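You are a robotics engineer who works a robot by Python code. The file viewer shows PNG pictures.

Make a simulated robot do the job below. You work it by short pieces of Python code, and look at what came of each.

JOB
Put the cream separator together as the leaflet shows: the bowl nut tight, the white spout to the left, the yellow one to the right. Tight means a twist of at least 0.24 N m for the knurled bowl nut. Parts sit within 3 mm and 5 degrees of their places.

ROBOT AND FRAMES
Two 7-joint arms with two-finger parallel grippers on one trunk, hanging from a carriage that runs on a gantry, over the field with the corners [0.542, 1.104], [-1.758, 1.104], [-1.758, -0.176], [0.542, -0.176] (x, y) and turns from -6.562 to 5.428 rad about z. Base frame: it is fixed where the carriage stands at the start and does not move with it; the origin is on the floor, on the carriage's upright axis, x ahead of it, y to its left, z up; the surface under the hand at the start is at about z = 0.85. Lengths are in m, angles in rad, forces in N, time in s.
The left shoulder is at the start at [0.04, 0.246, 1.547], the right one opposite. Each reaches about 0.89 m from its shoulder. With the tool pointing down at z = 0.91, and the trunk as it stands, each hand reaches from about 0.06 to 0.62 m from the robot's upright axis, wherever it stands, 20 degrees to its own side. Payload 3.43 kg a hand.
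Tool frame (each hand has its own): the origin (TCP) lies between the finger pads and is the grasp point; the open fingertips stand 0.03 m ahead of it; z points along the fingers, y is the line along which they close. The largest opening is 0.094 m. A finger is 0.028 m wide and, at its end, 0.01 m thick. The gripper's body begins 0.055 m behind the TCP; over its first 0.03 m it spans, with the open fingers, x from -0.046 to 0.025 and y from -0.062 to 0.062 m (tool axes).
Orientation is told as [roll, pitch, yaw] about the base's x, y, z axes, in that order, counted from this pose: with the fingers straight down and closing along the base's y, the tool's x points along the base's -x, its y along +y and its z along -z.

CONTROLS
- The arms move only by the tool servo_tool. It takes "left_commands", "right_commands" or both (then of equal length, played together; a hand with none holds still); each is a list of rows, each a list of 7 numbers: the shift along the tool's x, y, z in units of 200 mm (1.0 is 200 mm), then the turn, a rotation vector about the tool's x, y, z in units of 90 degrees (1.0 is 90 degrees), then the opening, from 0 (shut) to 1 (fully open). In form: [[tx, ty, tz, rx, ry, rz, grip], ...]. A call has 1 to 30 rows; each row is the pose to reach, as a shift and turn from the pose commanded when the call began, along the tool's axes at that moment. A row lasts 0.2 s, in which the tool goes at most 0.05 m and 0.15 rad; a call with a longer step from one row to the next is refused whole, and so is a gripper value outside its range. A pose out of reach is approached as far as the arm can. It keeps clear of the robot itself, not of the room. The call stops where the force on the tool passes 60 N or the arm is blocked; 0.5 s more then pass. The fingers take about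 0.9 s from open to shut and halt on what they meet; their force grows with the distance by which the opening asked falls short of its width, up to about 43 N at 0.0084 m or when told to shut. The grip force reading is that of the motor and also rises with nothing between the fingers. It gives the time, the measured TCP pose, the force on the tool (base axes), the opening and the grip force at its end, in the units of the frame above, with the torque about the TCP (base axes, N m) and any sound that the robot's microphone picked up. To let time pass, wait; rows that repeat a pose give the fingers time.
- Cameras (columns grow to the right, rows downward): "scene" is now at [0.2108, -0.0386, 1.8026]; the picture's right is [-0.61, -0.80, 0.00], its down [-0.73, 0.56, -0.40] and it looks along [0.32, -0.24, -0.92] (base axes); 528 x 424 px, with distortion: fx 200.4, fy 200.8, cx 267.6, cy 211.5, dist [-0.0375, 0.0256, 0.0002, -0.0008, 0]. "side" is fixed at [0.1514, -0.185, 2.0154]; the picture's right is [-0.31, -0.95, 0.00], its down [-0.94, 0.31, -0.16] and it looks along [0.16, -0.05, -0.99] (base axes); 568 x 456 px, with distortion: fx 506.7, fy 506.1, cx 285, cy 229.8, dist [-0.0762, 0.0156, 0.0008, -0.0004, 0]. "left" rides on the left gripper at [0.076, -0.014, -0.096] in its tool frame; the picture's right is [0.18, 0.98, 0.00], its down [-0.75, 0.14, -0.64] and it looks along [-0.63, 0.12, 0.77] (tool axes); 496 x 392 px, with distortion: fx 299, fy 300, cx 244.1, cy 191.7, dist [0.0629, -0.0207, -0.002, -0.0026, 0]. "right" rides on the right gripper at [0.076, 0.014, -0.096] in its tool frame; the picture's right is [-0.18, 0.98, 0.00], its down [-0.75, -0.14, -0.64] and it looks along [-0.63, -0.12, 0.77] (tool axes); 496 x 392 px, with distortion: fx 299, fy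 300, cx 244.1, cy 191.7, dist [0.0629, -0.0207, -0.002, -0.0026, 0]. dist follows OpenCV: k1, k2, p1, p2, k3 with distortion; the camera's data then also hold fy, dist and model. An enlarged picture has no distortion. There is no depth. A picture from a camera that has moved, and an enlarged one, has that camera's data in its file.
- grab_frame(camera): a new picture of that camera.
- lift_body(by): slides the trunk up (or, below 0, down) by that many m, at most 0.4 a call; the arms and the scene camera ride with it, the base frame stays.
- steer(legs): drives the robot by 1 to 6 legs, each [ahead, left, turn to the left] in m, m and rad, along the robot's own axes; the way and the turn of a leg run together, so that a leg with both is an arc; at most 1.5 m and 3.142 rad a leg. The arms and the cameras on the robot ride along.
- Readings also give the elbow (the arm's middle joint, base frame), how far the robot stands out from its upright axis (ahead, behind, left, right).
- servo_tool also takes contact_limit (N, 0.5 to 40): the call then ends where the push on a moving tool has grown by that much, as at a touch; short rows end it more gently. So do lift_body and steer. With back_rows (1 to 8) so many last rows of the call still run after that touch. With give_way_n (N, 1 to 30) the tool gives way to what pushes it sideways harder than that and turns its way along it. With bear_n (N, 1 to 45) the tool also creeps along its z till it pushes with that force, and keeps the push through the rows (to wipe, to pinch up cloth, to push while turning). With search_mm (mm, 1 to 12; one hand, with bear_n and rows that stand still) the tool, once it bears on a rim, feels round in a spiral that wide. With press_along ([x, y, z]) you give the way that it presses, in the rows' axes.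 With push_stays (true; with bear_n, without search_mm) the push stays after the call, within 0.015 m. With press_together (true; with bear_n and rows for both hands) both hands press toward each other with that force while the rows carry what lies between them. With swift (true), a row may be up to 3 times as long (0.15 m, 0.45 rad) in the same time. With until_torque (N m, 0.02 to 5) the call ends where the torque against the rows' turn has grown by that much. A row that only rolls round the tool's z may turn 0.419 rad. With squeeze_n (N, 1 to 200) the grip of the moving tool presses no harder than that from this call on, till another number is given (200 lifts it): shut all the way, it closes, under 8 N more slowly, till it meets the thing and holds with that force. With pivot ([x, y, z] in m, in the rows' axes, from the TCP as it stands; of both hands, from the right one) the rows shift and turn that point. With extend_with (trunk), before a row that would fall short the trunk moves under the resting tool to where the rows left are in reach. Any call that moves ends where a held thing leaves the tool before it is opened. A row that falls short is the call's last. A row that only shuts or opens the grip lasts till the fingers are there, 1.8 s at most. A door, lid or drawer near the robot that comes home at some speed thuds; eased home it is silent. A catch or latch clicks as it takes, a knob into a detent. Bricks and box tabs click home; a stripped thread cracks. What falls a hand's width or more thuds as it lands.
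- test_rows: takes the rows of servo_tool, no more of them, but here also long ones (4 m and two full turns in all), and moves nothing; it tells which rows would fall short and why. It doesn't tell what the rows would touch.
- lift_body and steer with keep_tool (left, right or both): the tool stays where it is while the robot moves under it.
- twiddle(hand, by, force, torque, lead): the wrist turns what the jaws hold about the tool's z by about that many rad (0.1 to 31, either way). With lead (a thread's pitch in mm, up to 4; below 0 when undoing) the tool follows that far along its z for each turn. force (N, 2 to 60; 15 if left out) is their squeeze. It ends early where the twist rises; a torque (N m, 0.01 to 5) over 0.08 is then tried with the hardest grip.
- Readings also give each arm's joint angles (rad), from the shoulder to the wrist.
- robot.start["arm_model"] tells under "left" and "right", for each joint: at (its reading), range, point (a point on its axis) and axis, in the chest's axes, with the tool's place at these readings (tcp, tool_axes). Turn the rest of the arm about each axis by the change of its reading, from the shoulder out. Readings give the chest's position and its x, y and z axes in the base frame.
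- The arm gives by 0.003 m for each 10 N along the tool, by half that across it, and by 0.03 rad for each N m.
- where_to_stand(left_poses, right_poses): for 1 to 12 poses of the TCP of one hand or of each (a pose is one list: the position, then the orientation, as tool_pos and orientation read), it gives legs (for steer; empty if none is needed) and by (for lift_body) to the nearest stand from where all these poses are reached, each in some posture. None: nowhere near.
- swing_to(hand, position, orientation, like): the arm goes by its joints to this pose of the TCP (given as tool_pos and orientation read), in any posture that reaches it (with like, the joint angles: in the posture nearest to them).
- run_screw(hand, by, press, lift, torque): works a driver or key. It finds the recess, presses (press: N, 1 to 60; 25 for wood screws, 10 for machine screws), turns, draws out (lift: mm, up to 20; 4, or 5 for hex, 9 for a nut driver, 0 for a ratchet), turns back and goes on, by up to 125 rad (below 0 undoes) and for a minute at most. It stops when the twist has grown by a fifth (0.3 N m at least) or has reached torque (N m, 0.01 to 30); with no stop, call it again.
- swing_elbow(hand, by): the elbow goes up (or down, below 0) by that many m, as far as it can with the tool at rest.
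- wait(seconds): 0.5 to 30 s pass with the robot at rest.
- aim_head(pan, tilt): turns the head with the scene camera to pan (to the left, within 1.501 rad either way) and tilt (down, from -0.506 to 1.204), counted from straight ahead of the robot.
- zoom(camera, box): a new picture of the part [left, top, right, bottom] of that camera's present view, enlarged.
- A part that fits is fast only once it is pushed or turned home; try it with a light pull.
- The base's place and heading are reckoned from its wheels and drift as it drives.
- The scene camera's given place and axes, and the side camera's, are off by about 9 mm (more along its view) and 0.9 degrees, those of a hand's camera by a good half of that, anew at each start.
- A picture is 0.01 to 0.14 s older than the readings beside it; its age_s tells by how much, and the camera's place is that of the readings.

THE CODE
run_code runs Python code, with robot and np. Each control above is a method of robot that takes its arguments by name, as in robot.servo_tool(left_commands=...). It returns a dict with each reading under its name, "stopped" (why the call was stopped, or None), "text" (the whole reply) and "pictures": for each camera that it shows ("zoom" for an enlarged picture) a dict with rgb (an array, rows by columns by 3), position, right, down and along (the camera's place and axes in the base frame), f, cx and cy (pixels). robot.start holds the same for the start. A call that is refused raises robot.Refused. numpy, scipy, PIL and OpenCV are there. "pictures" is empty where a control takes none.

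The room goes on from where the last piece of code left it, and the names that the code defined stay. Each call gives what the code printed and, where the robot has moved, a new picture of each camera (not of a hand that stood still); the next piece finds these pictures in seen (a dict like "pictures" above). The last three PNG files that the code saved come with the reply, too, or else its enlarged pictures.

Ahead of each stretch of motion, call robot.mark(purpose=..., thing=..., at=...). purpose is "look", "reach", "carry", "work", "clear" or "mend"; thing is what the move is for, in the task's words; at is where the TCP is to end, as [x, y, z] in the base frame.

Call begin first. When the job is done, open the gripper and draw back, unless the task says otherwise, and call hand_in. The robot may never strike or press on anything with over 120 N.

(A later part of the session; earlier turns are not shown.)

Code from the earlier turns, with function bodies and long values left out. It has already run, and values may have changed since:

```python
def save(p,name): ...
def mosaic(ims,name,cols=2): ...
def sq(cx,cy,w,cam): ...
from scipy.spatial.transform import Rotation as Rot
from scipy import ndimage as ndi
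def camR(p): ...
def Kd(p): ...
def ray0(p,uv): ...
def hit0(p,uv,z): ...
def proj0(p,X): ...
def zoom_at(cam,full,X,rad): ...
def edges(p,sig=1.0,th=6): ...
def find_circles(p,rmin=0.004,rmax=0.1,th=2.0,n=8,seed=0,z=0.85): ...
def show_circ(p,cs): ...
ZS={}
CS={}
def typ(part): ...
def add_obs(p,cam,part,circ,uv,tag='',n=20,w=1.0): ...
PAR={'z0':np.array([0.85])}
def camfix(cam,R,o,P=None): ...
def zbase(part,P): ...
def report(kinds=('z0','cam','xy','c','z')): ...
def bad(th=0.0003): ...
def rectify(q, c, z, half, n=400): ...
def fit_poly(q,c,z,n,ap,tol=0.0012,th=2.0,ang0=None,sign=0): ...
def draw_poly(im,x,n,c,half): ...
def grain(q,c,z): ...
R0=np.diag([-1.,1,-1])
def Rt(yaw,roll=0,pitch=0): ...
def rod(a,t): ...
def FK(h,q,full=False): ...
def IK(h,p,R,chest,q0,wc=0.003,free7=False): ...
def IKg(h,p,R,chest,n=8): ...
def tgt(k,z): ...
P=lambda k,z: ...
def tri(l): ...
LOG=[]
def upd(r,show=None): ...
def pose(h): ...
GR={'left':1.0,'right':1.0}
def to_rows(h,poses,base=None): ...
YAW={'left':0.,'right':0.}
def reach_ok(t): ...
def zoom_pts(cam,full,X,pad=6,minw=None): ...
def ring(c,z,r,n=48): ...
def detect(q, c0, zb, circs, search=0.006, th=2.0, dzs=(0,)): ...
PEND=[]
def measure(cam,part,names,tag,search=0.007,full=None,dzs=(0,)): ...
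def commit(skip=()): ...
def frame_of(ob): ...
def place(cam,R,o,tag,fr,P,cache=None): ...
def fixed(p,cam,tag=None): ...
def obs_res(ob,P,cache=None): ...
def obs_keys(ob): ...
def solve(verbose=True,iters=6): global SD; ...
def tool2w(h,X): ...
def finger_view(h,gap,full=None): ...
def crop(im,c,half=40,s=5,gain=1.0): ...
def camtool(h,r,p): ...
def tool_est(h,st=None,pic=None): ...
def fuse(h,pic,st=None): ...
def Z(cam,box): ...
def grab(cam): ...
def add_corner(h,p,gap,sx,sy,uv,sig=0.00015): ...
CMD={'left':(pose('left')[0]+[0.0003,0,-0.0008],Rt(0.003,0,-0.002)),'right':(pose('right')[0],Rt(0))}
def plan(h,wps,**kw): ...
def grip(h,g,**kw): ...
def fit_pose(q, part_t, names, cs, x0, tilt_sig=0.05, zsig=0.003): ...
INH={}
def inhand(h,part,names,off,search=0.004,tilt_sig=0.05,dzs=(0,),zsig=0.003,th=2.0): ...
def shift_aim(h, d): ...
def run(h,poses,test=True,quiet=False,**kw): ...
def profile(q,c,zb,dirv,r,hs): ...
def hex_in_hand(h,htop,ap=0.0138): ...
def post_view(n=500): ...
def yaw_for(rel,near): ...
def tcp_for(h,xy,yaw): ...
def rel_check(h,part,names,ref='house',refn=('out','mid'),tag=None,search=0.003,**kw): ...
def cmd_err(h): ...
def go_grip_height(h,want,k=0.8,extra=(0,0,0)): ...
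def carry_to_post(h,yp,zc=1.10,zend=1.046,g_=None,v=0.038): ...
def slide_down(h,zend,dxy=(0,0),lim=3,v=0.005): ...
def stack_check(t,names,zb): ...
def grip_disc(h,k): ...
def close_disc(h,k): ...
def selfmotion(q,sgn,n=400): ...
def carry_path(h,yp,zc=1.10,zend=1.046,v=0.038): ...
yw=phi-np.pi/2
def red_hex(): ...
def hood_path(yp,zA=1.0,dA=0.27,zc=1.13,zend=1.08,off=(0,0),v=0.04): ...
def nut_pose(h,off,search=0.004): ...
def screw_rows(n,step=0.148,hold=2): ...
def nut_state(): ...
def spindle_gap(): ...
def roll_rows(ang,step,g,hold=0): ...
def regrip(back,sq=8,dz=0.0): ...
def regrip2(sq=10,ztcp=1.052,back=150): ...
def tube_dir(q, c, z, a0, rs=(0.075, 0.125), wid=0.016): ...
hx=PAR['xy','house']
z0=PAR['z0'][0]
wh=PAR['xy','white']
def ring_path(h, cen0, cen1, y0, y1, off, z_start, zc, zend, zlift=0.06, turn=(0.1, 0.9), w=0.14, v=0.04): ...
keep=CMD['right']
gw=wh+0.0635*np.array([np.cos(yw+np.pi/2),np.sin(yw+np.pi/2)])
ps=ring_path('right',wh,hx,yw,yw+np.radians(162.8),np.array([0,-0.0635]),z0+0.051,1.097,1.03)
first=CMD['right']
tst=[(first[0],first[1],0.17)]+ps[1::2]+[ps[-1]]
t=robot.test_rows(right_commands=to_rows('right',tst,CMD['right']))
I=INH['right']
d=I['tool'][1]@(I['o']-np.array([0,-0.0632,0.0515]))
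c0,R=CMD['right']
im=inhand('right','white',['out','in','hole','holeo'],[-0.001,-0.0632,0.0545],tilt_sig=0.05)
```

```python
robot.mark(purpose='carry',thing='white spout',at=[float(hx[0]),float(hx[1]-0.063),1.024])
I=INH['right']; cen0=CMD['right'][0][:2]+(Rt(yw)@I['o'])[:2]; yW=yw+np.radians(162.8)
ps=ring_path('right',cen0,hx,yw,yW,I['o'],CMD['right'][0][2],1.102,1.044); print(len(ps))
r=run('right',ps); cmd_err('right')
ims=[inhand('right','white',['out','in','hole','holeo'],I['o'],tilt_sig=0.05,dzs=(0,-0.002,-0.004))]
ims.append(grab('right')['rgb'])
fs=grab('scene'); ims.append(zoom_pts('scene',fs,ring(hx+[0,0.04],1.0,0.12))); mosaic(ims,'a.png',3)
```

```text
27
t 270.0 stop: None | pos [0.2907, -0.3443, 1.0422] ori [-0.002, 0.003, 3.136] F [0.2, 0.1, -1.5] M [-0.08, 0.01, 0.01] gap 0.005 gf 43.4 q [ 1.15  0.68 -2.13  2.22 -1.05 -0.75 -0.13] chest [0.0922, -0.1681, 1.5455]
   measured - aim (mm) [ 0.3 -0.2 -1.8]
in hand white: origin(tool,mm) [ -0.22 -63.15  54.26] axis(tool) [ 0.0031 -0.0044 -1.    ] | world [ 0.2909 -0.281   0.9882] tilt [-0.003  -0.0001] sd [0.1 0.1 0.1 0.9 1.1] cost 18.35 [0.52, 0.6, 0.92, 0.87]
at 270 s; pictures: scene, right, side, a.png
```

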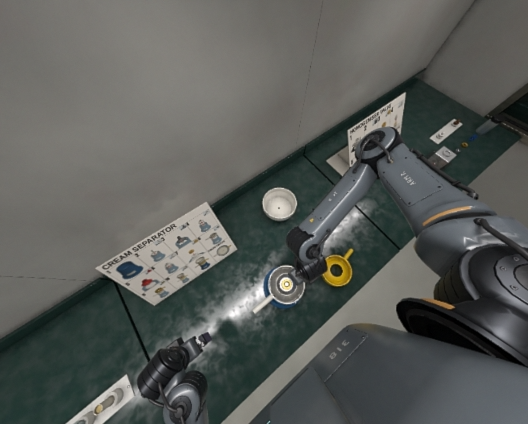

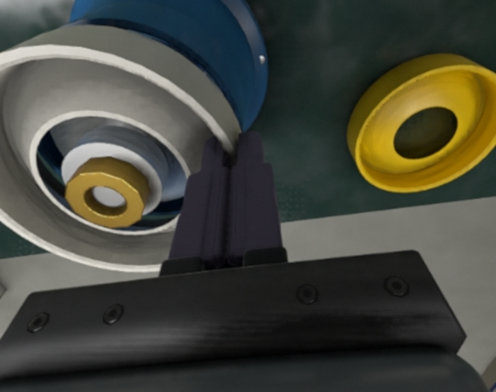

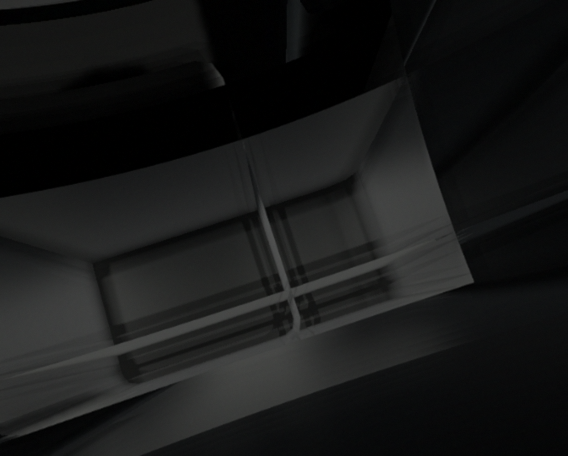

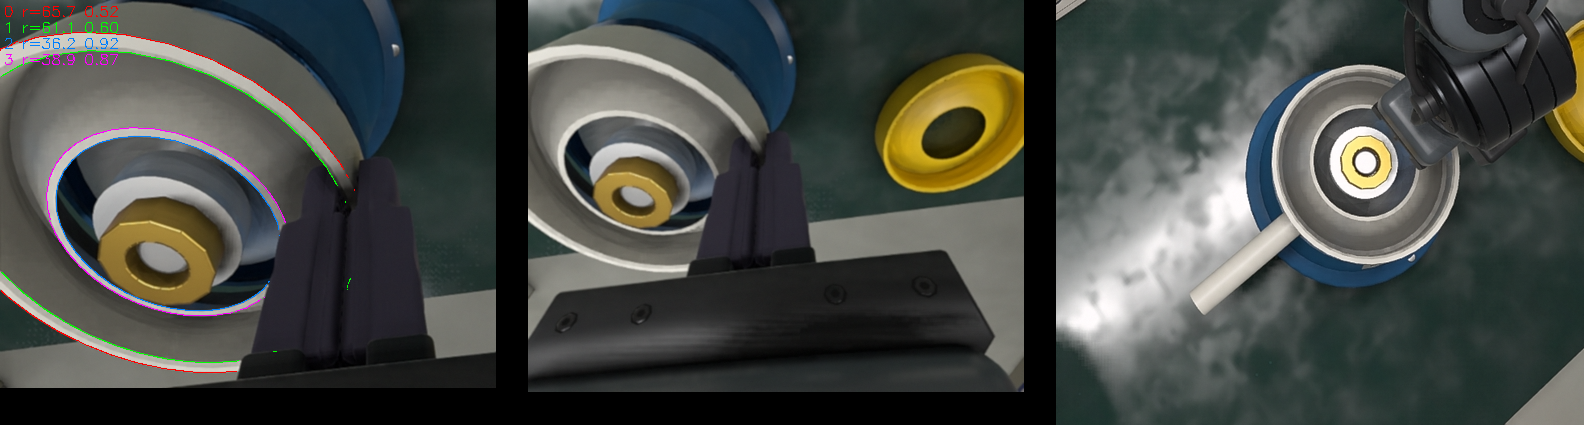

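```python
def scene_ring(t,names,zb,a0=None,rs=(0.08,0.135),ref=('nut',),ht=0.018):
    fs=grab('scene'); p=zoom_pts('scene',fs,ring(hx,zb+0.03,0.085)); q=fixed(p,'scene')
    cs=detect(q,hx,zb,[PAR['c',t,n] for n in names],0.004); c=np.mean([k['c'] for k in cs if k['cov']>0.3],0)
    print(t,'centre - map',[((k['c']-hx)*1000).round(2).tolist() for k in cs],[round((k['r']-PAR['c',t,n][1])*1000,2) for k,n in zip(cs,names)],[round(k['cov'],2) for k in cs])
    c2=detect(q,hx,1.0268,[(0,0.0072),(0.0055,0.0173)],0.003); c3=detect(q,hx,z0,[PAR['c','house','fl']],0.003)
    print('   spindle/nut/flange - map',[((k['c']-hx)*1000).round(2).tolist()+[round(k['cov'],2)] for k in c2+c3])
    ims=[show_circ(p,cs+c2+c3)]
    if a0 is not None:
        u=np.array([np.cos(a0),np.sin(a0)]); p2=zoom_pts('scene',fs,ring(c+u*0.1,zb+ht,0.06)); print('   pipe',tube_dir(fixed(p2,'scene'),c,zb+ht,a0,rs)); ims.append(p2)
    return ims
ims=scene_ring('white',['out','hole','holeo'],0.9882,np.pi/2)
ims.append(measure('right','hood@h',['top'],'r8',0.003)); ims.append(measure('right','yellow',['out','in','hole'],'r8',0.003)); mosaic(ims,'a.png')
```

```text
white centre - map [[0.75, -0.68], [0.73, -0.74], [0.73, -0.68]] [np.float64(0.13), np.float64(0.11), np.float64(0.04)] [0.93, 0.83, 0.85]
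   spindle/nut/flange - map [[-0.0, 0.05, 1.0], [0.01, -0.5, 1.0], [0.11, 0.24, 0.83]]
   pipe (np.float64(90.61), np.float64(90.46), np.float64(17.2), 12)
  right hood@h top: d=[ 0.71 -0.25] dr=-0.18 cov=0.75 n=817
  right yellow out: d=[0.14 1.45] dr=-0.25 cov=0.85 n=1061
  right yellow in: d=[0.16 1.46] dr=-0.26 cov=0.88 n=963
  right yellow hole: d=[0.14 1.38] dr=-0.13 cov=1.00 n=528
at 270 s; pictures: a.png
```

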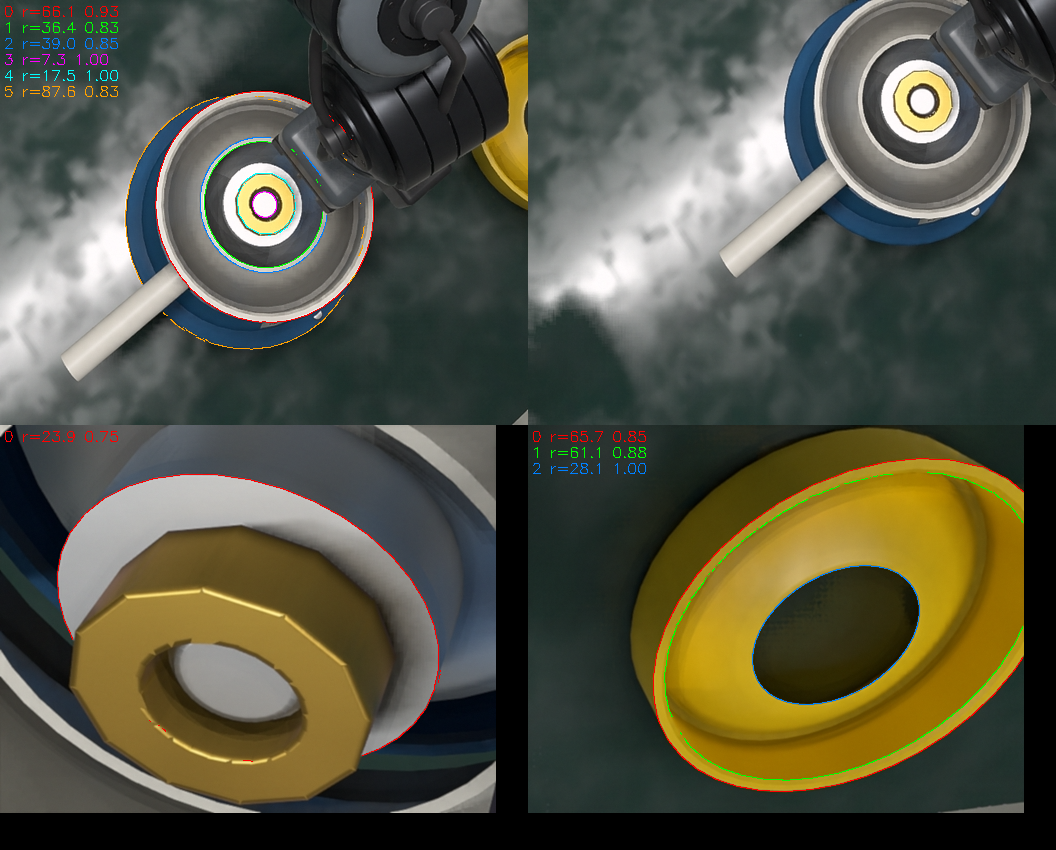

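```python
PEND[:]=[p for p in PEND if p[2]=='yellow']; commit()
robot.mark(purpose='work',thing='white spout into the housing rim',at=[float(hx[0]),float(hx[1]-0.063),1.024])
c0,R=CMD['right']; g=c0[:2]+[-0.0005,0.0005]
r=run('right',[(np.r_[g,zz],R,0.0) for zz in np.arange(c0[2]-0.004,1.017,-0.003)],contact_limit=6); cmd_err('right')
im=inhand('right','white',['out','in','hole','holeo'],INH['right']['o'],tilt_sig=0.05)
ims=[im]+scene_ring('white',['out','hole','holeo'],INH['right']['x'][2],np.pi/2); print('housing top',z0+PAR['c','house','out'][0],PAR['c','white','out'],PAR['c','white','bot'],PAR['c','yellow','out'],PAR['c','yellow','bot'])
ims.append(Z('right',[60,0,300,190])); mosaic(ims,'a.png')
```

```text
t 272.2 stop: stopped in row 8 (right hand): the force on the tool changed by as much as was asked; the commanded pose now lies on the row's line, as far along as the tool got | pos [0.2909, -0.3432, 1.0231] ori [-0.002, 0.004, 3.136] F [-0.8, 0.7, -0.1] M [-0.04, 0.02, 0.0] gap 0.005 gf 43.4 q [ 1.11  0.67 -2.14  2.16 -0.98 -0.76 -0.21] chest [0.0922, -0.1681, 1.5454]
   measured - aim (mm) [1.  0.4 0. ]
in hand white: origin(tool,mm) [ -0.19 -63.23  54.17] axis(tool) [ 0.0021 -0.0013 -1.    ] | world [ 0.2912 -0.2802  0.9692] tilt [ 0.     -0.0017] sd [0.1 0.1 0.1 1.  1.2] cost 15.86 [0.5, 0.62, 0.63, 0.62]
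white centre - map [[0.56, 0.39], [0.54, 0.33], [0.56, 0.38]] [np.float64(0.03), np.float64(0.09), np.float64(-0.0)] [0.93, 0.78, 0.82]
   spindle/nut/flange - map [[0.01, 0.06, 0.98], [0.34, -0.27, 1.0], [0.13, 0.35, 0.92]]
   pipe (np.float64(90.5), np.float64(90.55), np.float64(17.2), 12)
housing top 0.9742809018724354 [0.0374882  0.06599529] [0.00222236 0.0645552 ] [0.03780576 0.0659546 ] [0.00429488 0.06547339]
at 272 s; pictures: scene, right, side, a.png
```

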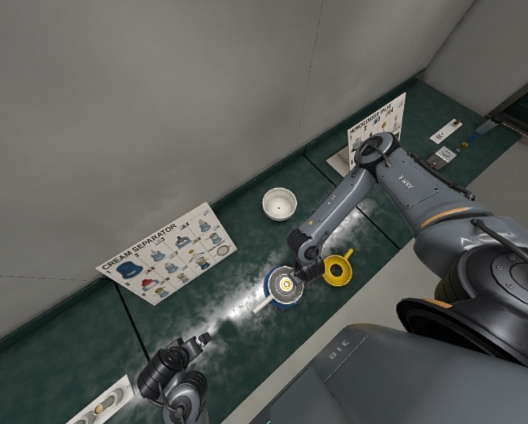

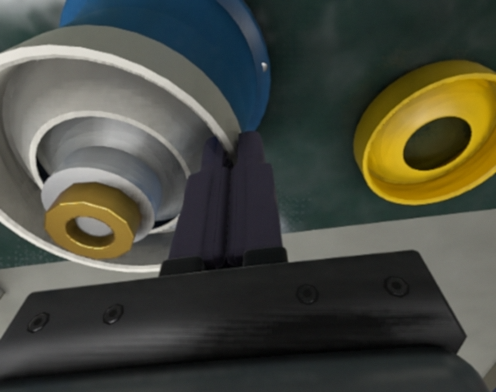

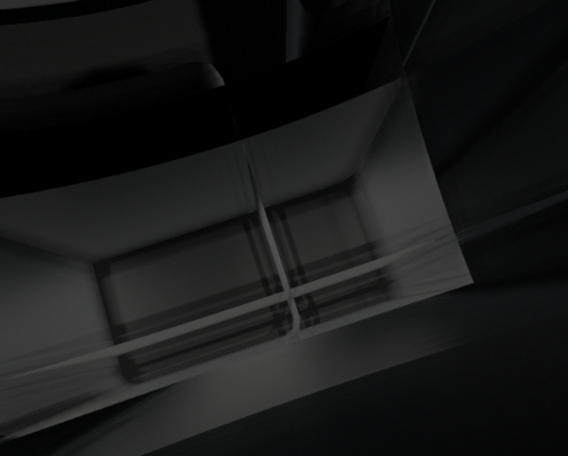

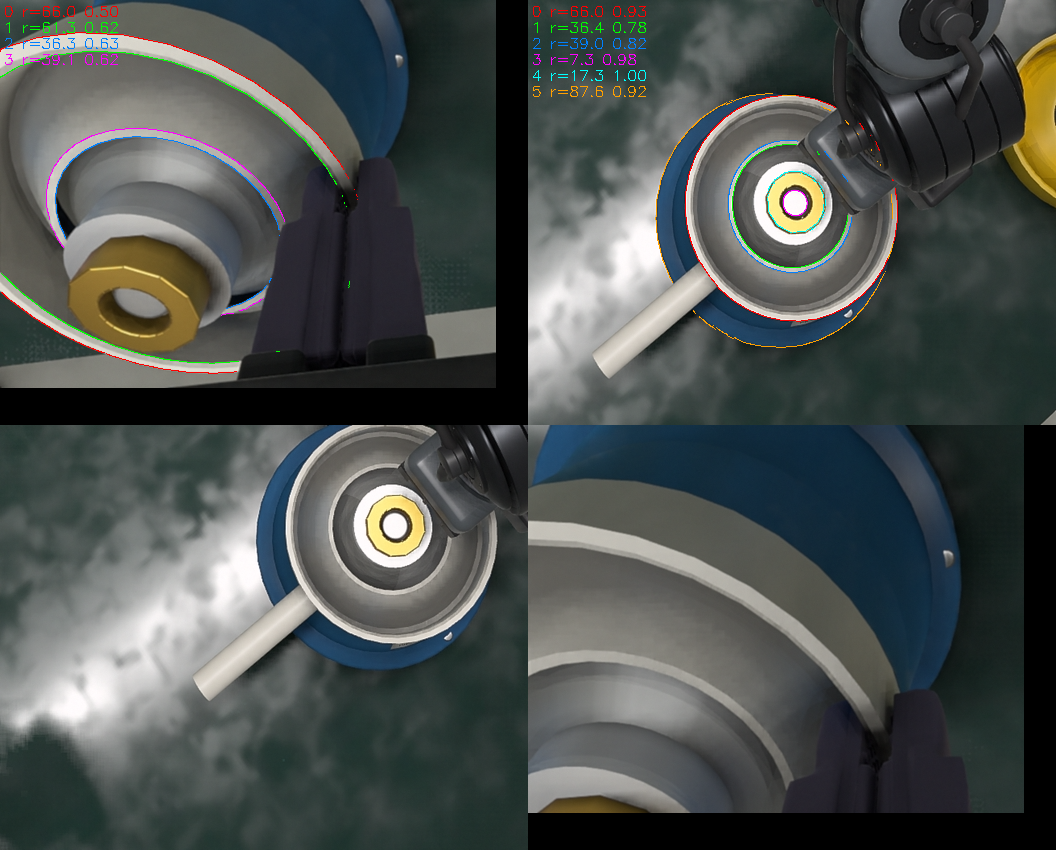

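```python
robot.mark(purpose='clear',thing='white spout',at=[0.291,-0.343,1.07])
grip('right',0.125,quiet=True)
solve(); hx=PAR['xy','house']; z0=PAR['z0'][0]; ye=PAR['xy','yellow']; yY=np.radians(189.2)
gy=ye-(Rt(yY)@[0,0.0632,0])[:2]; print(ye,gy,YAW)
robot.mark(purpose='reach',thing='yellow spout',at=[float(gy[0]),float(gy[1]),0.902])
c0=CMD['right'][0]; y0=YAW['right']
r=run('right',plan('right',[((c0[0],c0[1],1.075),y0,0.125),((gy[0]+0.005,gy[1]+0.003,1.06),yY,0.17),((gy[0],gy[1],0.99),yY,0.17),((gy[0],gy[1],0.94),yY,0.17)],blend=[0.02,0.04,0.02],ease=3,v=0.035)); cmd_err('right')
ims=[inhand('right','yellow',['out','in','hole'],[0,0.0632,0.091],tilt_sig=0.001)]+scene_ring('white',['out','hole','holeo'],0.9692,np.pi/2); mosaic(ims,'a.png',3)
```

```text
extra: {'right_mean force': [-0.2, -0.26, 0.13]}
cost 620.6 it 2 obs 236
[ 0.19832359 -0.50859251] [ 0.1882191  -0.44620549] {'left': np.float64(-0.002), 'right': np.float64(3.137)}
t 275.8 stop: None | pos [0.1885, -0.4471, 0.941] ori [0.0, 0.001, -2.985] F [-0.2, -0.1, 0.6] M [-0.02, 0.02, 0.04] gap 0.0149 gf 0.1 q [ 0.69  1.05 -2.16  2.03 -0.23 -0.85 -1.26] chest [0.0913, -0.1679, 1.5472]
   measured - aim (mm) [ 0.3 -0.9  1. ]
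in hand yellow: origin(tool,mm) [ 0.45 62.35 92.08] axis(tool) [-1.9e-03  6.0e-04 -1.0e+00] | world [ 0.1985 -0.5084  0.8491] tilt [ 0.0007 -0.0012] sd [0.1 0.1 0.1 1.3 1.2] cost 13.7 [0.72, 0.75, 1.0]
white centre - map [[0.44, 0.71], [0.46, 0.65], [0.48, 0.65]] [np.float64(0.02), np.float64(0.06), np.float64(0.01)] [1.0, 1.0, 1.0]
   spindle/nut/flange - map [[0.05, -0.02, 0.98], [-0.04, -0.63, 0.98], [0.25, 0.33, 0.9]]
   pipe (np.float64(90.43), np.float64(90.47), np.float64(17.2), 12)
at 276 s; pictures: scene, right, side, a.png
```

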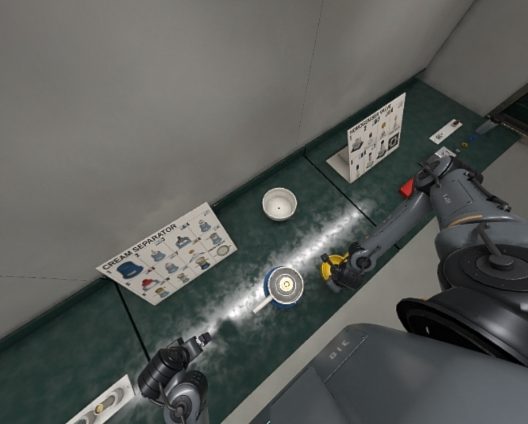

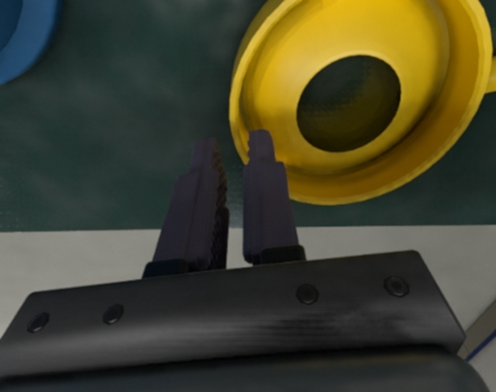

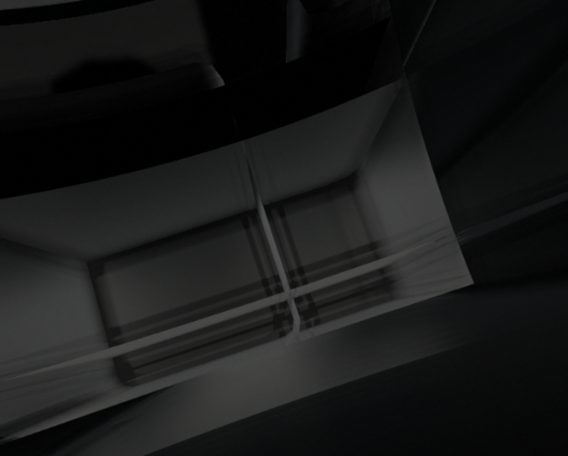

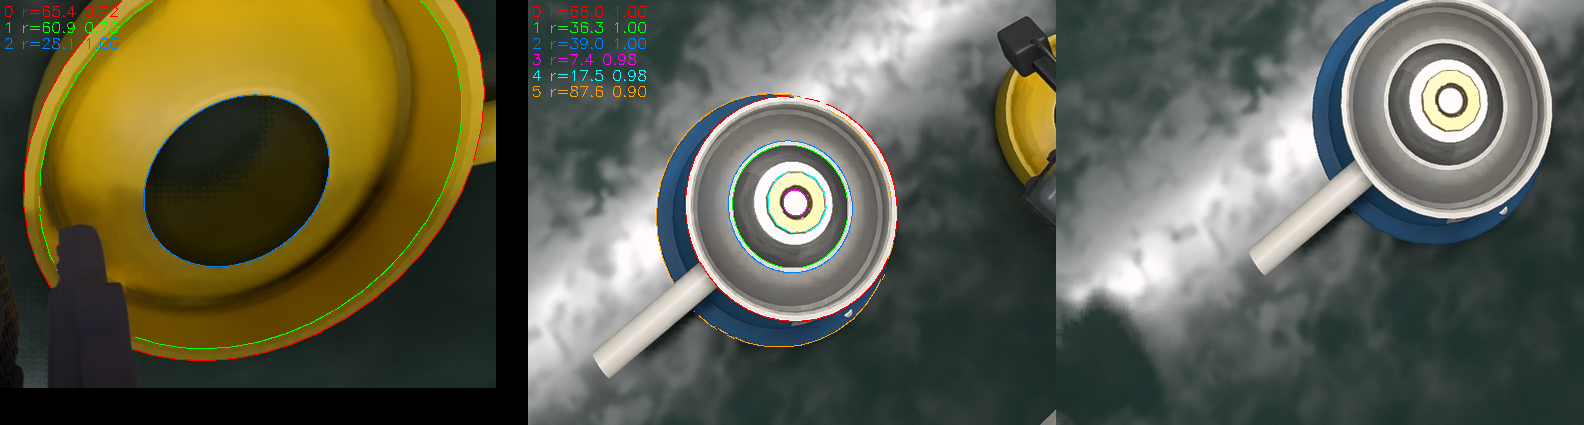

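```python
I=INH['right']; d=I['tool'][1]@(I['o']-np.array([0,0.0632,0.0535])); c0,R=CMD['right']; d[:2]*=0.8; d[2]=z0+0.053-c0[2]
r=run('right',plan('right',[(c0+d*[1,1,0.4],yY,0.17),(c0+d,yY,0.17)],v=0.014,ease=1,blend=0.01)); cmd_err('right')
assert r['right_force'][2]<4
grip('right',0.0)
im=inhand('right','yellow',['out','in','hole'],[0,0.0632,0.0535],tilt_sig=0.05); I=INH['right']
fs=grab('scene'); p2=zoom_pts('scene',fs,ring(I['x'][:2]+[0.01,-0.09],z0+0.018,0.06)); print(tube_dir(fixed(p2,'scene'),I['x'][:2],z0+0.018,np.radians(-81),(0.08,0.12))); mosaic([im,p2],'a.png')
def simple_carry(h,cen1,y1,zc,zend,dB=0.15,v=0.038):
    g=tcp_for(h,cen1,y1); c0=CMD[h][0]; u=(c0[:2]-g)/np.linalg.norm(c0[:2]-g); y0=YAW[h]; gg=GR[h]; A=c0[:2]-u*0.015; B=g+u*dB
    ps=plan(h,[((c0[0],c0[1],c0[2]+0.04),y0,gg),((A[0],A[1],zc-0.05),y0+0.4*(y1-y0),gg),((B[0],B[1],zc),y1,gg),((g[0],g[1],zc),y1,gg),((g[0],g[1],zc-0.015),y1,gg)],blend=[0.02,0.04,0.03,0.012],v=v,ease=3)
    n=int(np.ceil((zc-0.015-zend)/0.011))
    return ps+[(np.r_[g,zz],Rt(y1),gg) for zz in np.linspace(zc-0.015,zend,n+1)[1:]]
cw=hx+[0.0004,0.0006]; ps=simple_carry('right',cw,np.pi,1.10,1.069); run('right',ps,test='only')
```

```text
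t 277.0 stop: None | pos [0.1893, -0.4468, 0.9031] ori [0.001, 0.001, -2.985] F [-0.7, 0.2, -0.9] M [-0.02, 0.04, -0.01] gap 0.0149 gf 0.1 q [ 0.63  0.96 -2.16  1.9  -0.18 -0.8  -1.27] chest [0.0913, -0.1679, 1.5472]
   measured - aim (mm) [ 0.9 -1.3  1.1]
t 277.7 stop: None | pos [0.189, -0.4464, 0.9031] ori [0.001, 0.001, -2.983] F [0.0, 0.5, 0.4] M [0.0, 0.07, 0.02] gap 0.005 gf 43.0 q [ 0.63  0.96 -2.16  1.9  -0.18 -0.8  -1.27] chest [0.0913, -0.1679, 1.5472]
   extra: {'right_mean force': [0.24, -0.06, -0.01]}
in hand yellow: origin(tool,mm) [2.000e-02 6.265e+01 5.387e+01] axis(tool) [-0.0034  0.0016 -1.    ] | world [ 0.1987 -0.5084  0.8493] tilt [ 0.0006 -0.0033] sd [0.1 0.1 0.1 1.1 1.3] cost 11.14 [0.53, 0.58, 1.0]
(np.float64(-81.45), np.float64(-79.09), np.float64(21.8), 12)
16 every row is in reach
at 278 s; pictures: scene, right, side, a.png
```

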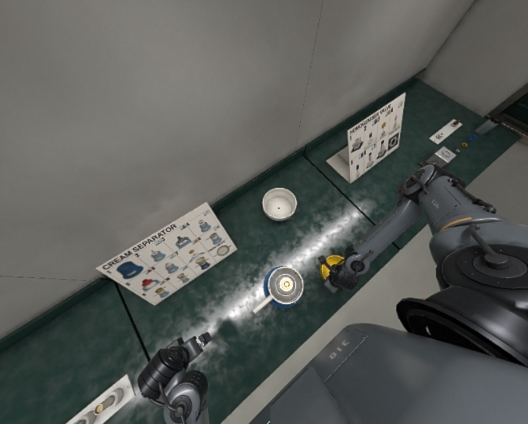

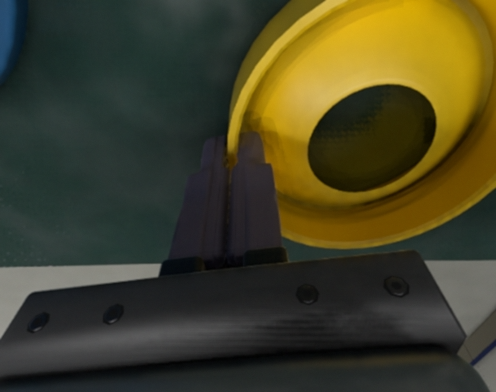

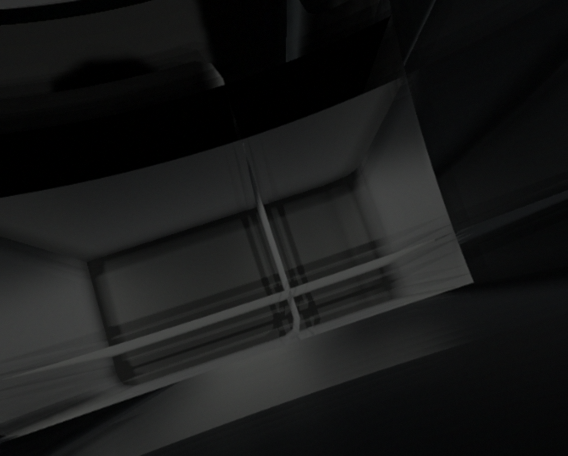

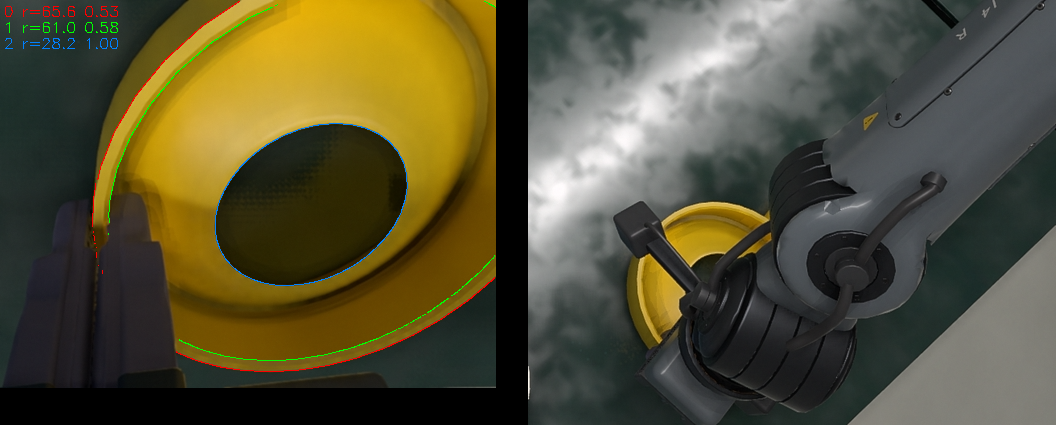

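```python
robot.mark(purpose='carry',thing='yellow spout',at=[float(cw[0]),float(cw[1]+0.0627),1.056])
r=run('right',ps); cmd_err('right')
ims=[inhand('right','yellow',['out','in','hole'],INH['right']['o'],tilt_sig=0.05)]
ims.append(measure('right','hood@h',['top'],'r9',0.003)); PEND.clear()
ims+=scene_ring('yellow',['out','in','hole'],INH['right']['x'][2],-np.pi/2,(0.08,0.12)); mosaic(ims,'a.png')
```

```text
t 281.3 stop: None | pos [0.2918, -0.2149, 1.0681] ori [-0.004, -0.002, 3.14] F [-0.3, 0.6, 0.0] M [0.03, -0.02, 0.02] gap 0.0049 gf 42.4 q [ 1.28  0.14 -2.13  2.11 -1.18 -0.55  0.37] chest [0.0905, -0.1685, 1.5455]
   measured - aim (mm) [ 1.   2.8 -0.9]
in hand yellow: origin(tool,mm) [-0.07 62.59 54.21] axis(tool) [-0.0028  0.0049 -1.    ] | world [ 0.2914 -0.2776  1.0138] tilt [ 0.0078 -0.0001] sd [0.1 0.1 0.1 1.3 1.4] cost 26.59 [0.53, 0.57, 1.0]
  right hood@h top: d=[0.44 0.4 ] dr=-0.13 cov=0.48 n=346
yellow centre - map [[1.14, 2.3], [1.32, 2.06], [1.32, 2.48]] [np.float64(-0.04), np.float64(-0.1), np.float64(0.17)] [0.62, 0.63, 0.57]
   spindle/nut/flange - map [[0.07, -0.07, 0.48], [0.09, 0.21, 0.55], [0.4, -0.15, 0.48]]
   pipe (np.float64(-90.11), np.float64(-90.05), np.float64(18.0), 12)
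at 281 s; pictures: scene, right, side, a.png
```

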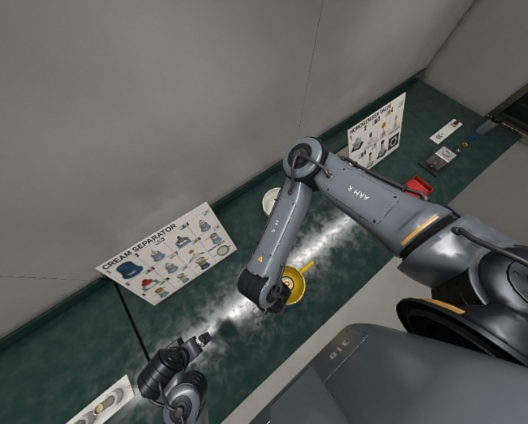

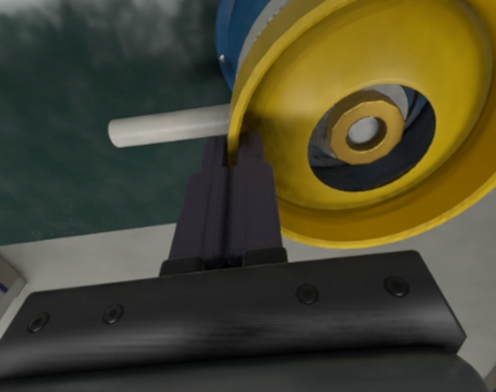

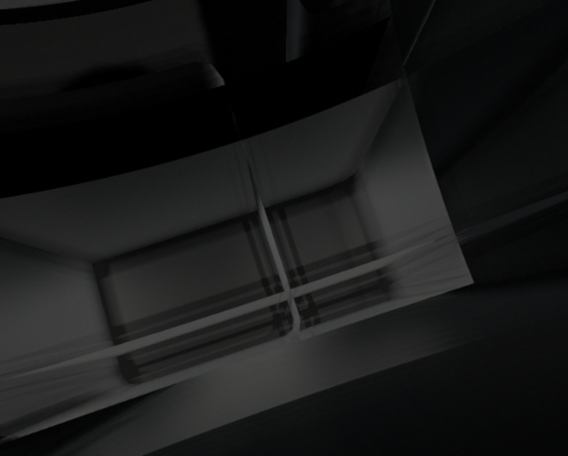

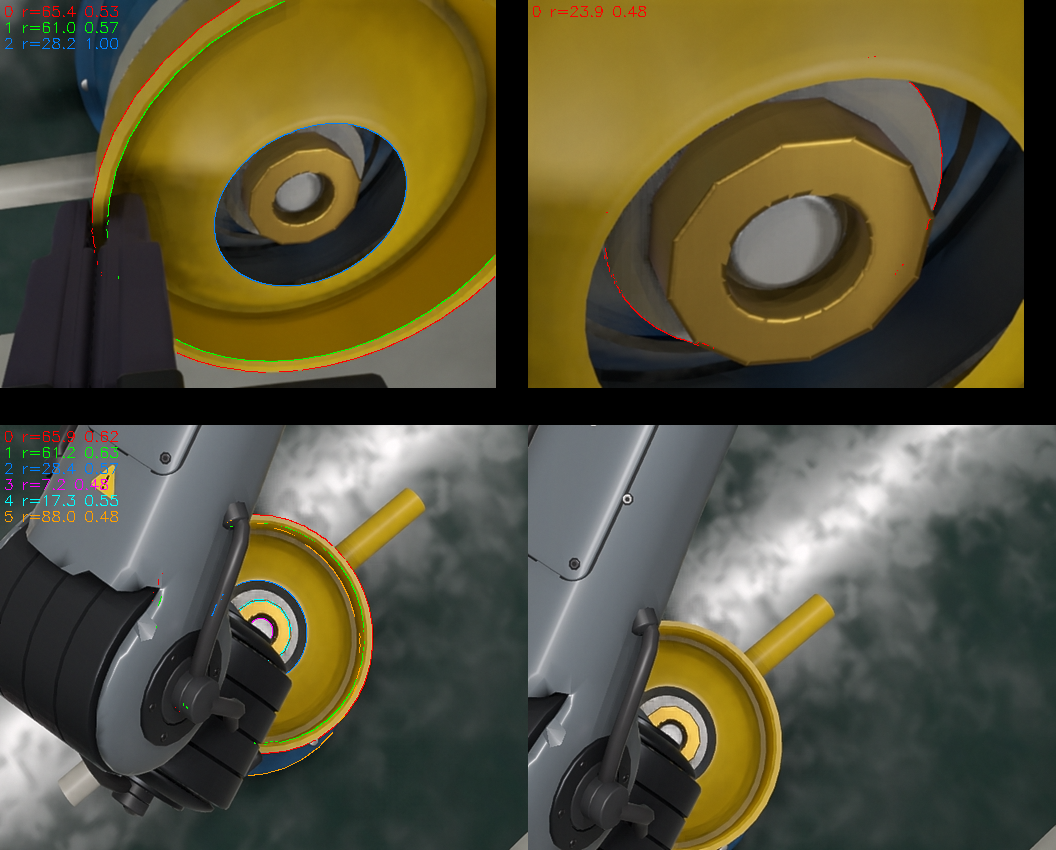

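```python
robot.mark(purpose='work',thing='yellow spout into the white one',at=[float(cw[0]),float(cw[1]+0.0627),1.056])
c0,R=CMD['right']; g=c0[:2]+[-0.0007,-0.0019]
r=run('right',[(np.r_[g,zz],R,0.0) for zz in np.arange(c0[2]-0.0015,1.048,-0.0025)],contact_limit=6); cmd_err('right')
ims=[inhand('right','yellow',['out','in','hole'],INH['right']['o'],tilt_sig=0.05)]
ims+=scene_ring('yellow',['out','in','hole'],INH['right']['x'][2],-np.pi/2,(0.08,0.12)); ims.append(Z('right',[170,0,370,160])); mosaic(ims,'a.png')
```

```text
t 283.5 stop: stopped in row 8 (right hand): the force on the tool changed by as much as was asked; the commanded pose now lies on the row's line, as far along as the tool got | pos [0.2915, -0.2186, 1.055] ori [-0.002, -0.001, 3.14] F [0.0, 1.6, 1.1] M [0.04, -0.04, -0.02] gap 0.0049 gf 42.8 q [ 1.26  0.15 -2.15  2.08 -1.15 -0.57  0.33] chest [0.0906, -0.1685, 1.5455]
   measured - aim (mm) [1.4 1.  0. ]
in hand yellow: origin(tool,mm) [-0.18 62.78 54.01] axis(tool) [-0.0017  0.     -1.    ] | world [ 0.291  -0.2811  1.0012] tilt [ 0.0011 -0.0014] sd [0.1 0.1 0.1 1.2 1.4] cost 25.47 [0.53, 0.58, 1.0]
yellow centre - map [[0.16, -0.77], [0.29, -1.11], [0.25, -0.76]] [np.float64(-0.02), np.float64(-0.17), np.float64(0.06)] [0.58, 0.58, 0.62]
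   spindle/nut/flange - map [[-0.07, 0.02, 0.45], [-0.2, 0.03, 0.58], [0.07, -0.43, 0.5]]
   pipe (np.float64(-90.11), np.float64(-90.01), np.float64(18.0), 12)
at 283 s; pictures: scene, right, side, a.png
```

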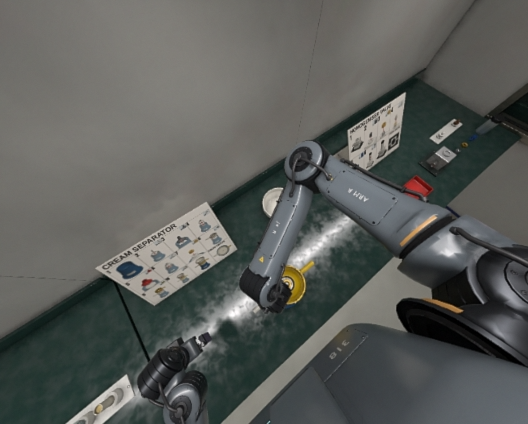

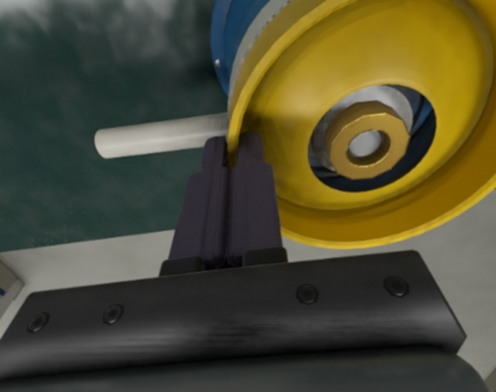

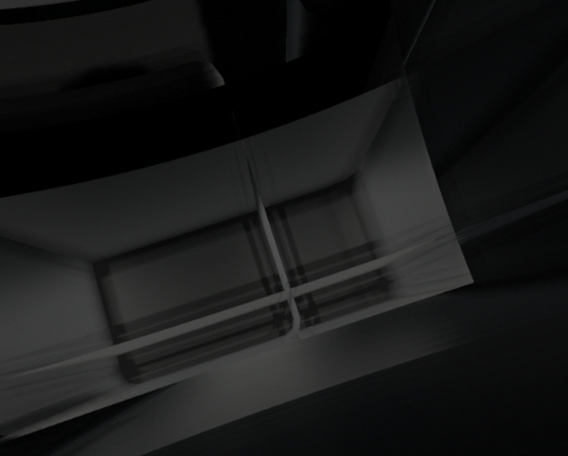

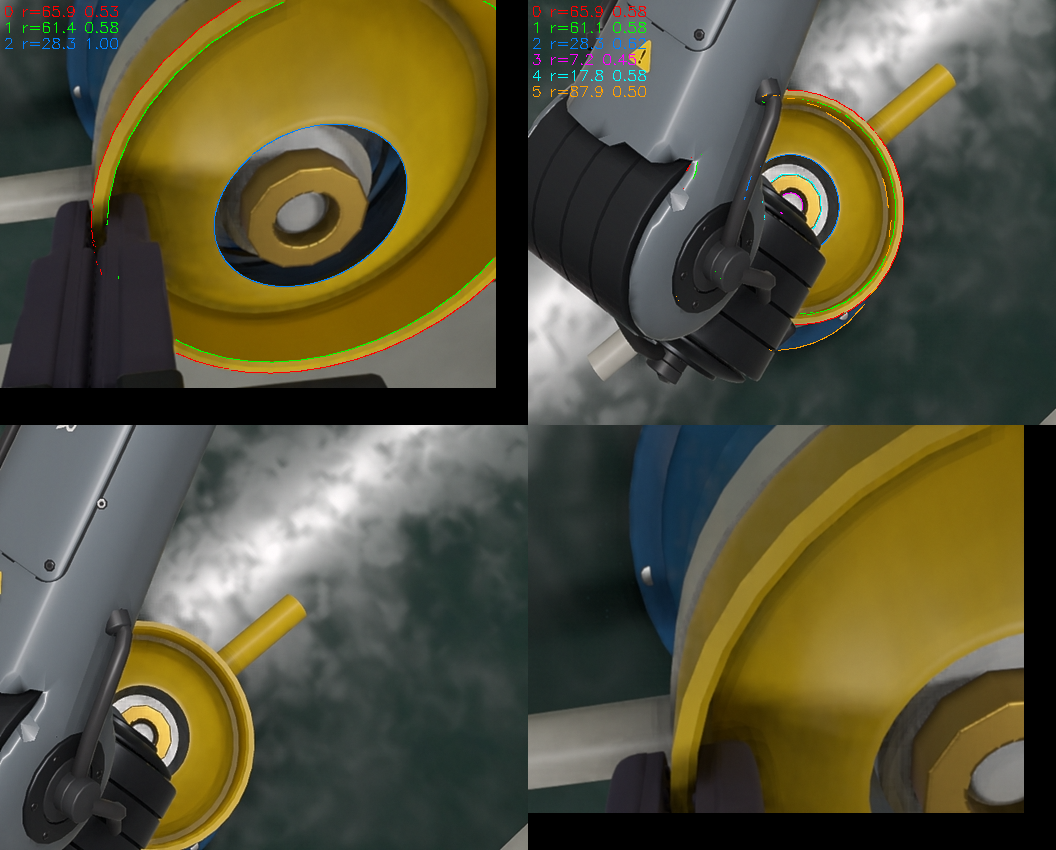

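```python
robot.mark(purpose='clear',thing='yellow spout',at=[0.291,-0.218,1.10])
grip('right',0.125,quiet=True)
tk=PAR['xy','tank']; yT=np.radians(195); gt=tk-(Rt(yT)@[0,0.0796,0])[:2]; print(tk,gt,PAR['c','tank','out'],PAR['c','tank','in'])
c0=CMD['right'][0]; y0=YAW['right']
ps=plan('right',[((c0[0],c0[1],1.108),y0,0.125),((0.42,-0.30,1.10),y0+0.1,0.19),((gt[0],gt[1],1.03),yT,0.19),((gt[0],gt[1],0.975),yT,0.19)],blend=[0.015,0.06,0.03],ease=3)
gp=hx+[0,0.0796]
tst=ps[1::2]+[(np.r_[gt,0.935],Rt(yT),0.19),(np.r_[gt,1.02],Rt(yT),0),(np.r_[gt*0.6+gp*0.4,1.14],Rt(np.pi+0.1),0),(np.r_[gp,1.14],Rt(np.pi),0),(np.r_[gp,1.115],Rt(np.pi),0),(np.r_[gp,1.17],Rt(np.pi),0.15)]
t=robot.test_rows(right_commands=to_rows('right',tst,CMD['right'])); print(len(tst),t['text'])
if reach_ok(t):
    robot.mark(purpose='reach',thing='tank',at=[float(gt[0]),float(gt[1]),0.935])
    r=run('right',ps); cmd_err('right')
    ims=[inhand('right','tank',['out','in'],[0,0.0796,0.126],tilt_sig=0.001)]+scene_ring('yellow',['out','in','hole'],1.0012,-np.pi/2,(0.08,0.12)); mosaic(ims,'a.png',3)
```

```text
extra: {'right_mean force': [0.06, -0.04, 0.13]}
[ 0.59547119 -0.50150919] [ 0.5748692  -0.42462149] [0.07543783 0.08198829] [0.07529082 0.07831161]
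13 every row is in reach
t 287.5 stop: None | pos [0.574, -0.4249, 0.9741] ori [-0.003, -0.008, -2.882] F [-0.2, -0.4, 0.3] M [-0.02, -0.02, 0.0] gap 0.0177 gf 0.0 q [ 1.28  0.52 -2.15  1.27 -0.81 -0.04 -1.03] chest [0.0929, -0.1681, 1.5431]
   measured - aim (mm) [-0.9 -0.3 -0.9]
in hand tank: origin(tool,mm) [  1.97  79.11 124.53] axis(tool) [-0.007  -0.0035 -1.    ] | world [ 0.5953 -0.5008  0.8494] tilt [-0.0005 -0.0004] sd [0.2 0.2 0.3 2.3 1.5] cost 8.11 [0.47, 0.45]
yellow centre - map [[0.39, -0.79], [0.35, -0.9], [0.43, -0.8]] [np.float64(0.01), np.float64(-0.11), np.float64(0.05)] [0.98, 0.98, 1.0]
   spindle/nut/flange - map [[0.13, 0.02, 0.98], [0.1, -0.61, 1.0], [0.26, 0.1, 0.87]]
   pipe (np.float64(-90.11), np.float64(-89.77), np.float64(17.6), 12)
at 287 s; pictures: scene, right, side, a.png
```

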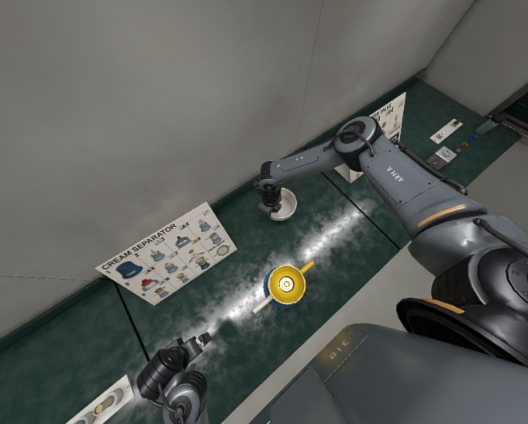

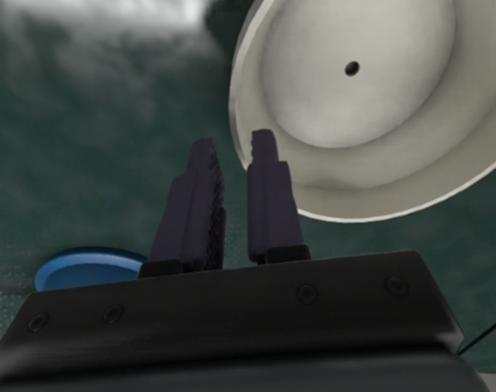

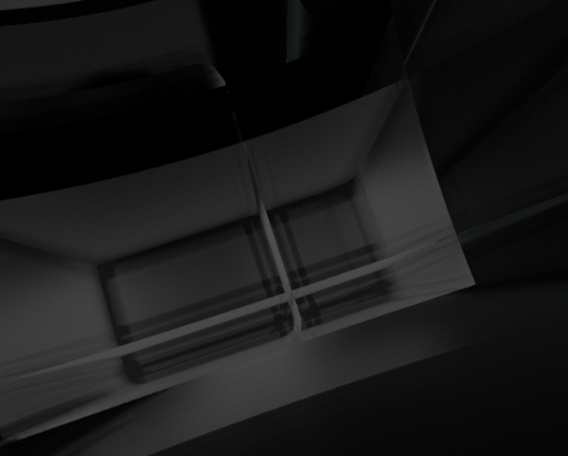

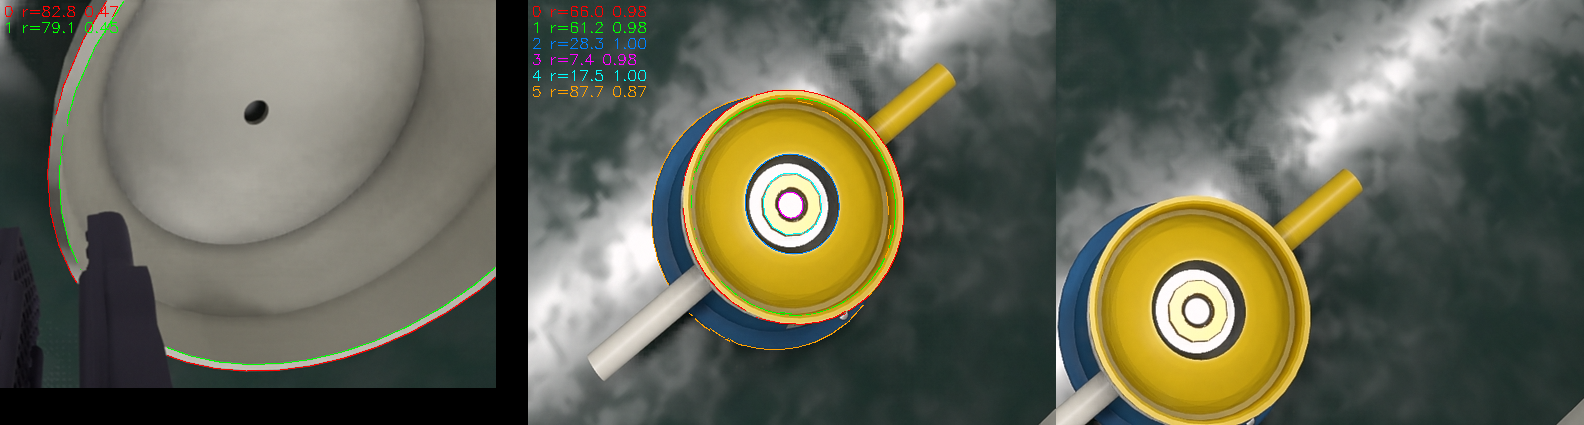

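```python
PAR['c','tank','hole']=np.array([0.004,0.0047])
add_obs(ZS['side','tank'],'side','tank','hole',CS['side','tank'][0]['uv'],'t0'); add_obs(ZS['scene','tank'],'scene','tank','hole',CS['scene','tank'][0]['uv'],'t0')
add_obs(fuse('right',ZS['right','tank'],LOG[0]),'right','tank','hole',CS['right','tank'][2]['uv'],'t0')
im=measure('right','tank',['out','in'],'r10',0.003); commit(); solve(); print(PAR['c','tank','hole'],PAR['c','tank','floor'],PAR['c','tank','out']); hx=PAR['xy','house']; z0=PAR['z0'][0]; tk=PAR['xy','tank']
for nm,q in (('scene',fixed(ZS['scene','tank'],'scene','t0')),('right',fixed(fuse('right',ZS['right','tank'],LOG[0]),'right','t0'))):
    g=ndi.gaussian_gradient_magnitude(q['rgb'].mean(-1),1.0); v=tk-np.array(q['position'][:2]); a0=np.arctan2(v[1],v[0]); a=a0+np.linspace(-.5,.5,60); out=[]
    for hh in np.arange(0.030,0.068,0.002):
        uv=proj0(q,np.c_[tk[0]+0.0783*np.cos(a),tk[1]+0.0783*np.sin(a),np.full(60,z0+hh)]); out.append((round(hh*1000),round(float(ndi.map_coordinates(g,[uv[:,1],uv[:,0]],order=1).mean()),1)))
    print(nm,out)
im=inhand('right','tank',['out','in','hole'],[0.002,0.0791,0.1245],tilt_sig=0.001); save(im,'a.png')
```

```text
right tank out: d=[-0.32  0.49] dr=0.16 cov=0.47 n=699
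  right tank in: d=[-0.25  0.51] dr=0.25 cov=0.45 n=669
cost 632.2 it 3 obs 241
[0.00933639 0.00472352] [0.00350234 0.06511454] [0.07545912 0.08196916]
scene [(30, 0.4), (32, 0.4), (34, 0.4), (36, 0.6), (38, 0.6), (40, 0.6), (42, 0.7), (44, 3.2), (46, 6.0), (48, 1.5), (50, 1.3), (52, 0.8), (54, 0.4), (56, 0.3), (58, 0.2), (60, 0.2), (62, 0.1), (64, 0.1), (66, 0.1), (68, 0.1)]
right [(30, 0.6), (32, 0.6), (34, 0.4), (36, 0.6), (38, 0.5), (40, 0.5), (42, 0.7), (44, 3.8), (46, 6.8), (48, 1.1), (50, 1.4), (52, 0.8), (54, 0.5), (56, 0.3), (58, 0.3), (60, 0.3), (62, 0.3), (64, 0.3), (66, 0.3), (68, 0.3)]
in hand tank: origin(tool,mm) [  2.05  79.1  124.45] axis(tool) [-0.0073 -0.0026 -1.    ] | world [ 0.5954 -0.5008  0.8494] tilt [ 0.0004 -0.0005] sd [0.1 0.1 0.1 1.1 1.4] cost 12.63 [0.47, 0.45, 1.0]
at 287 s; pictures: a.png
```

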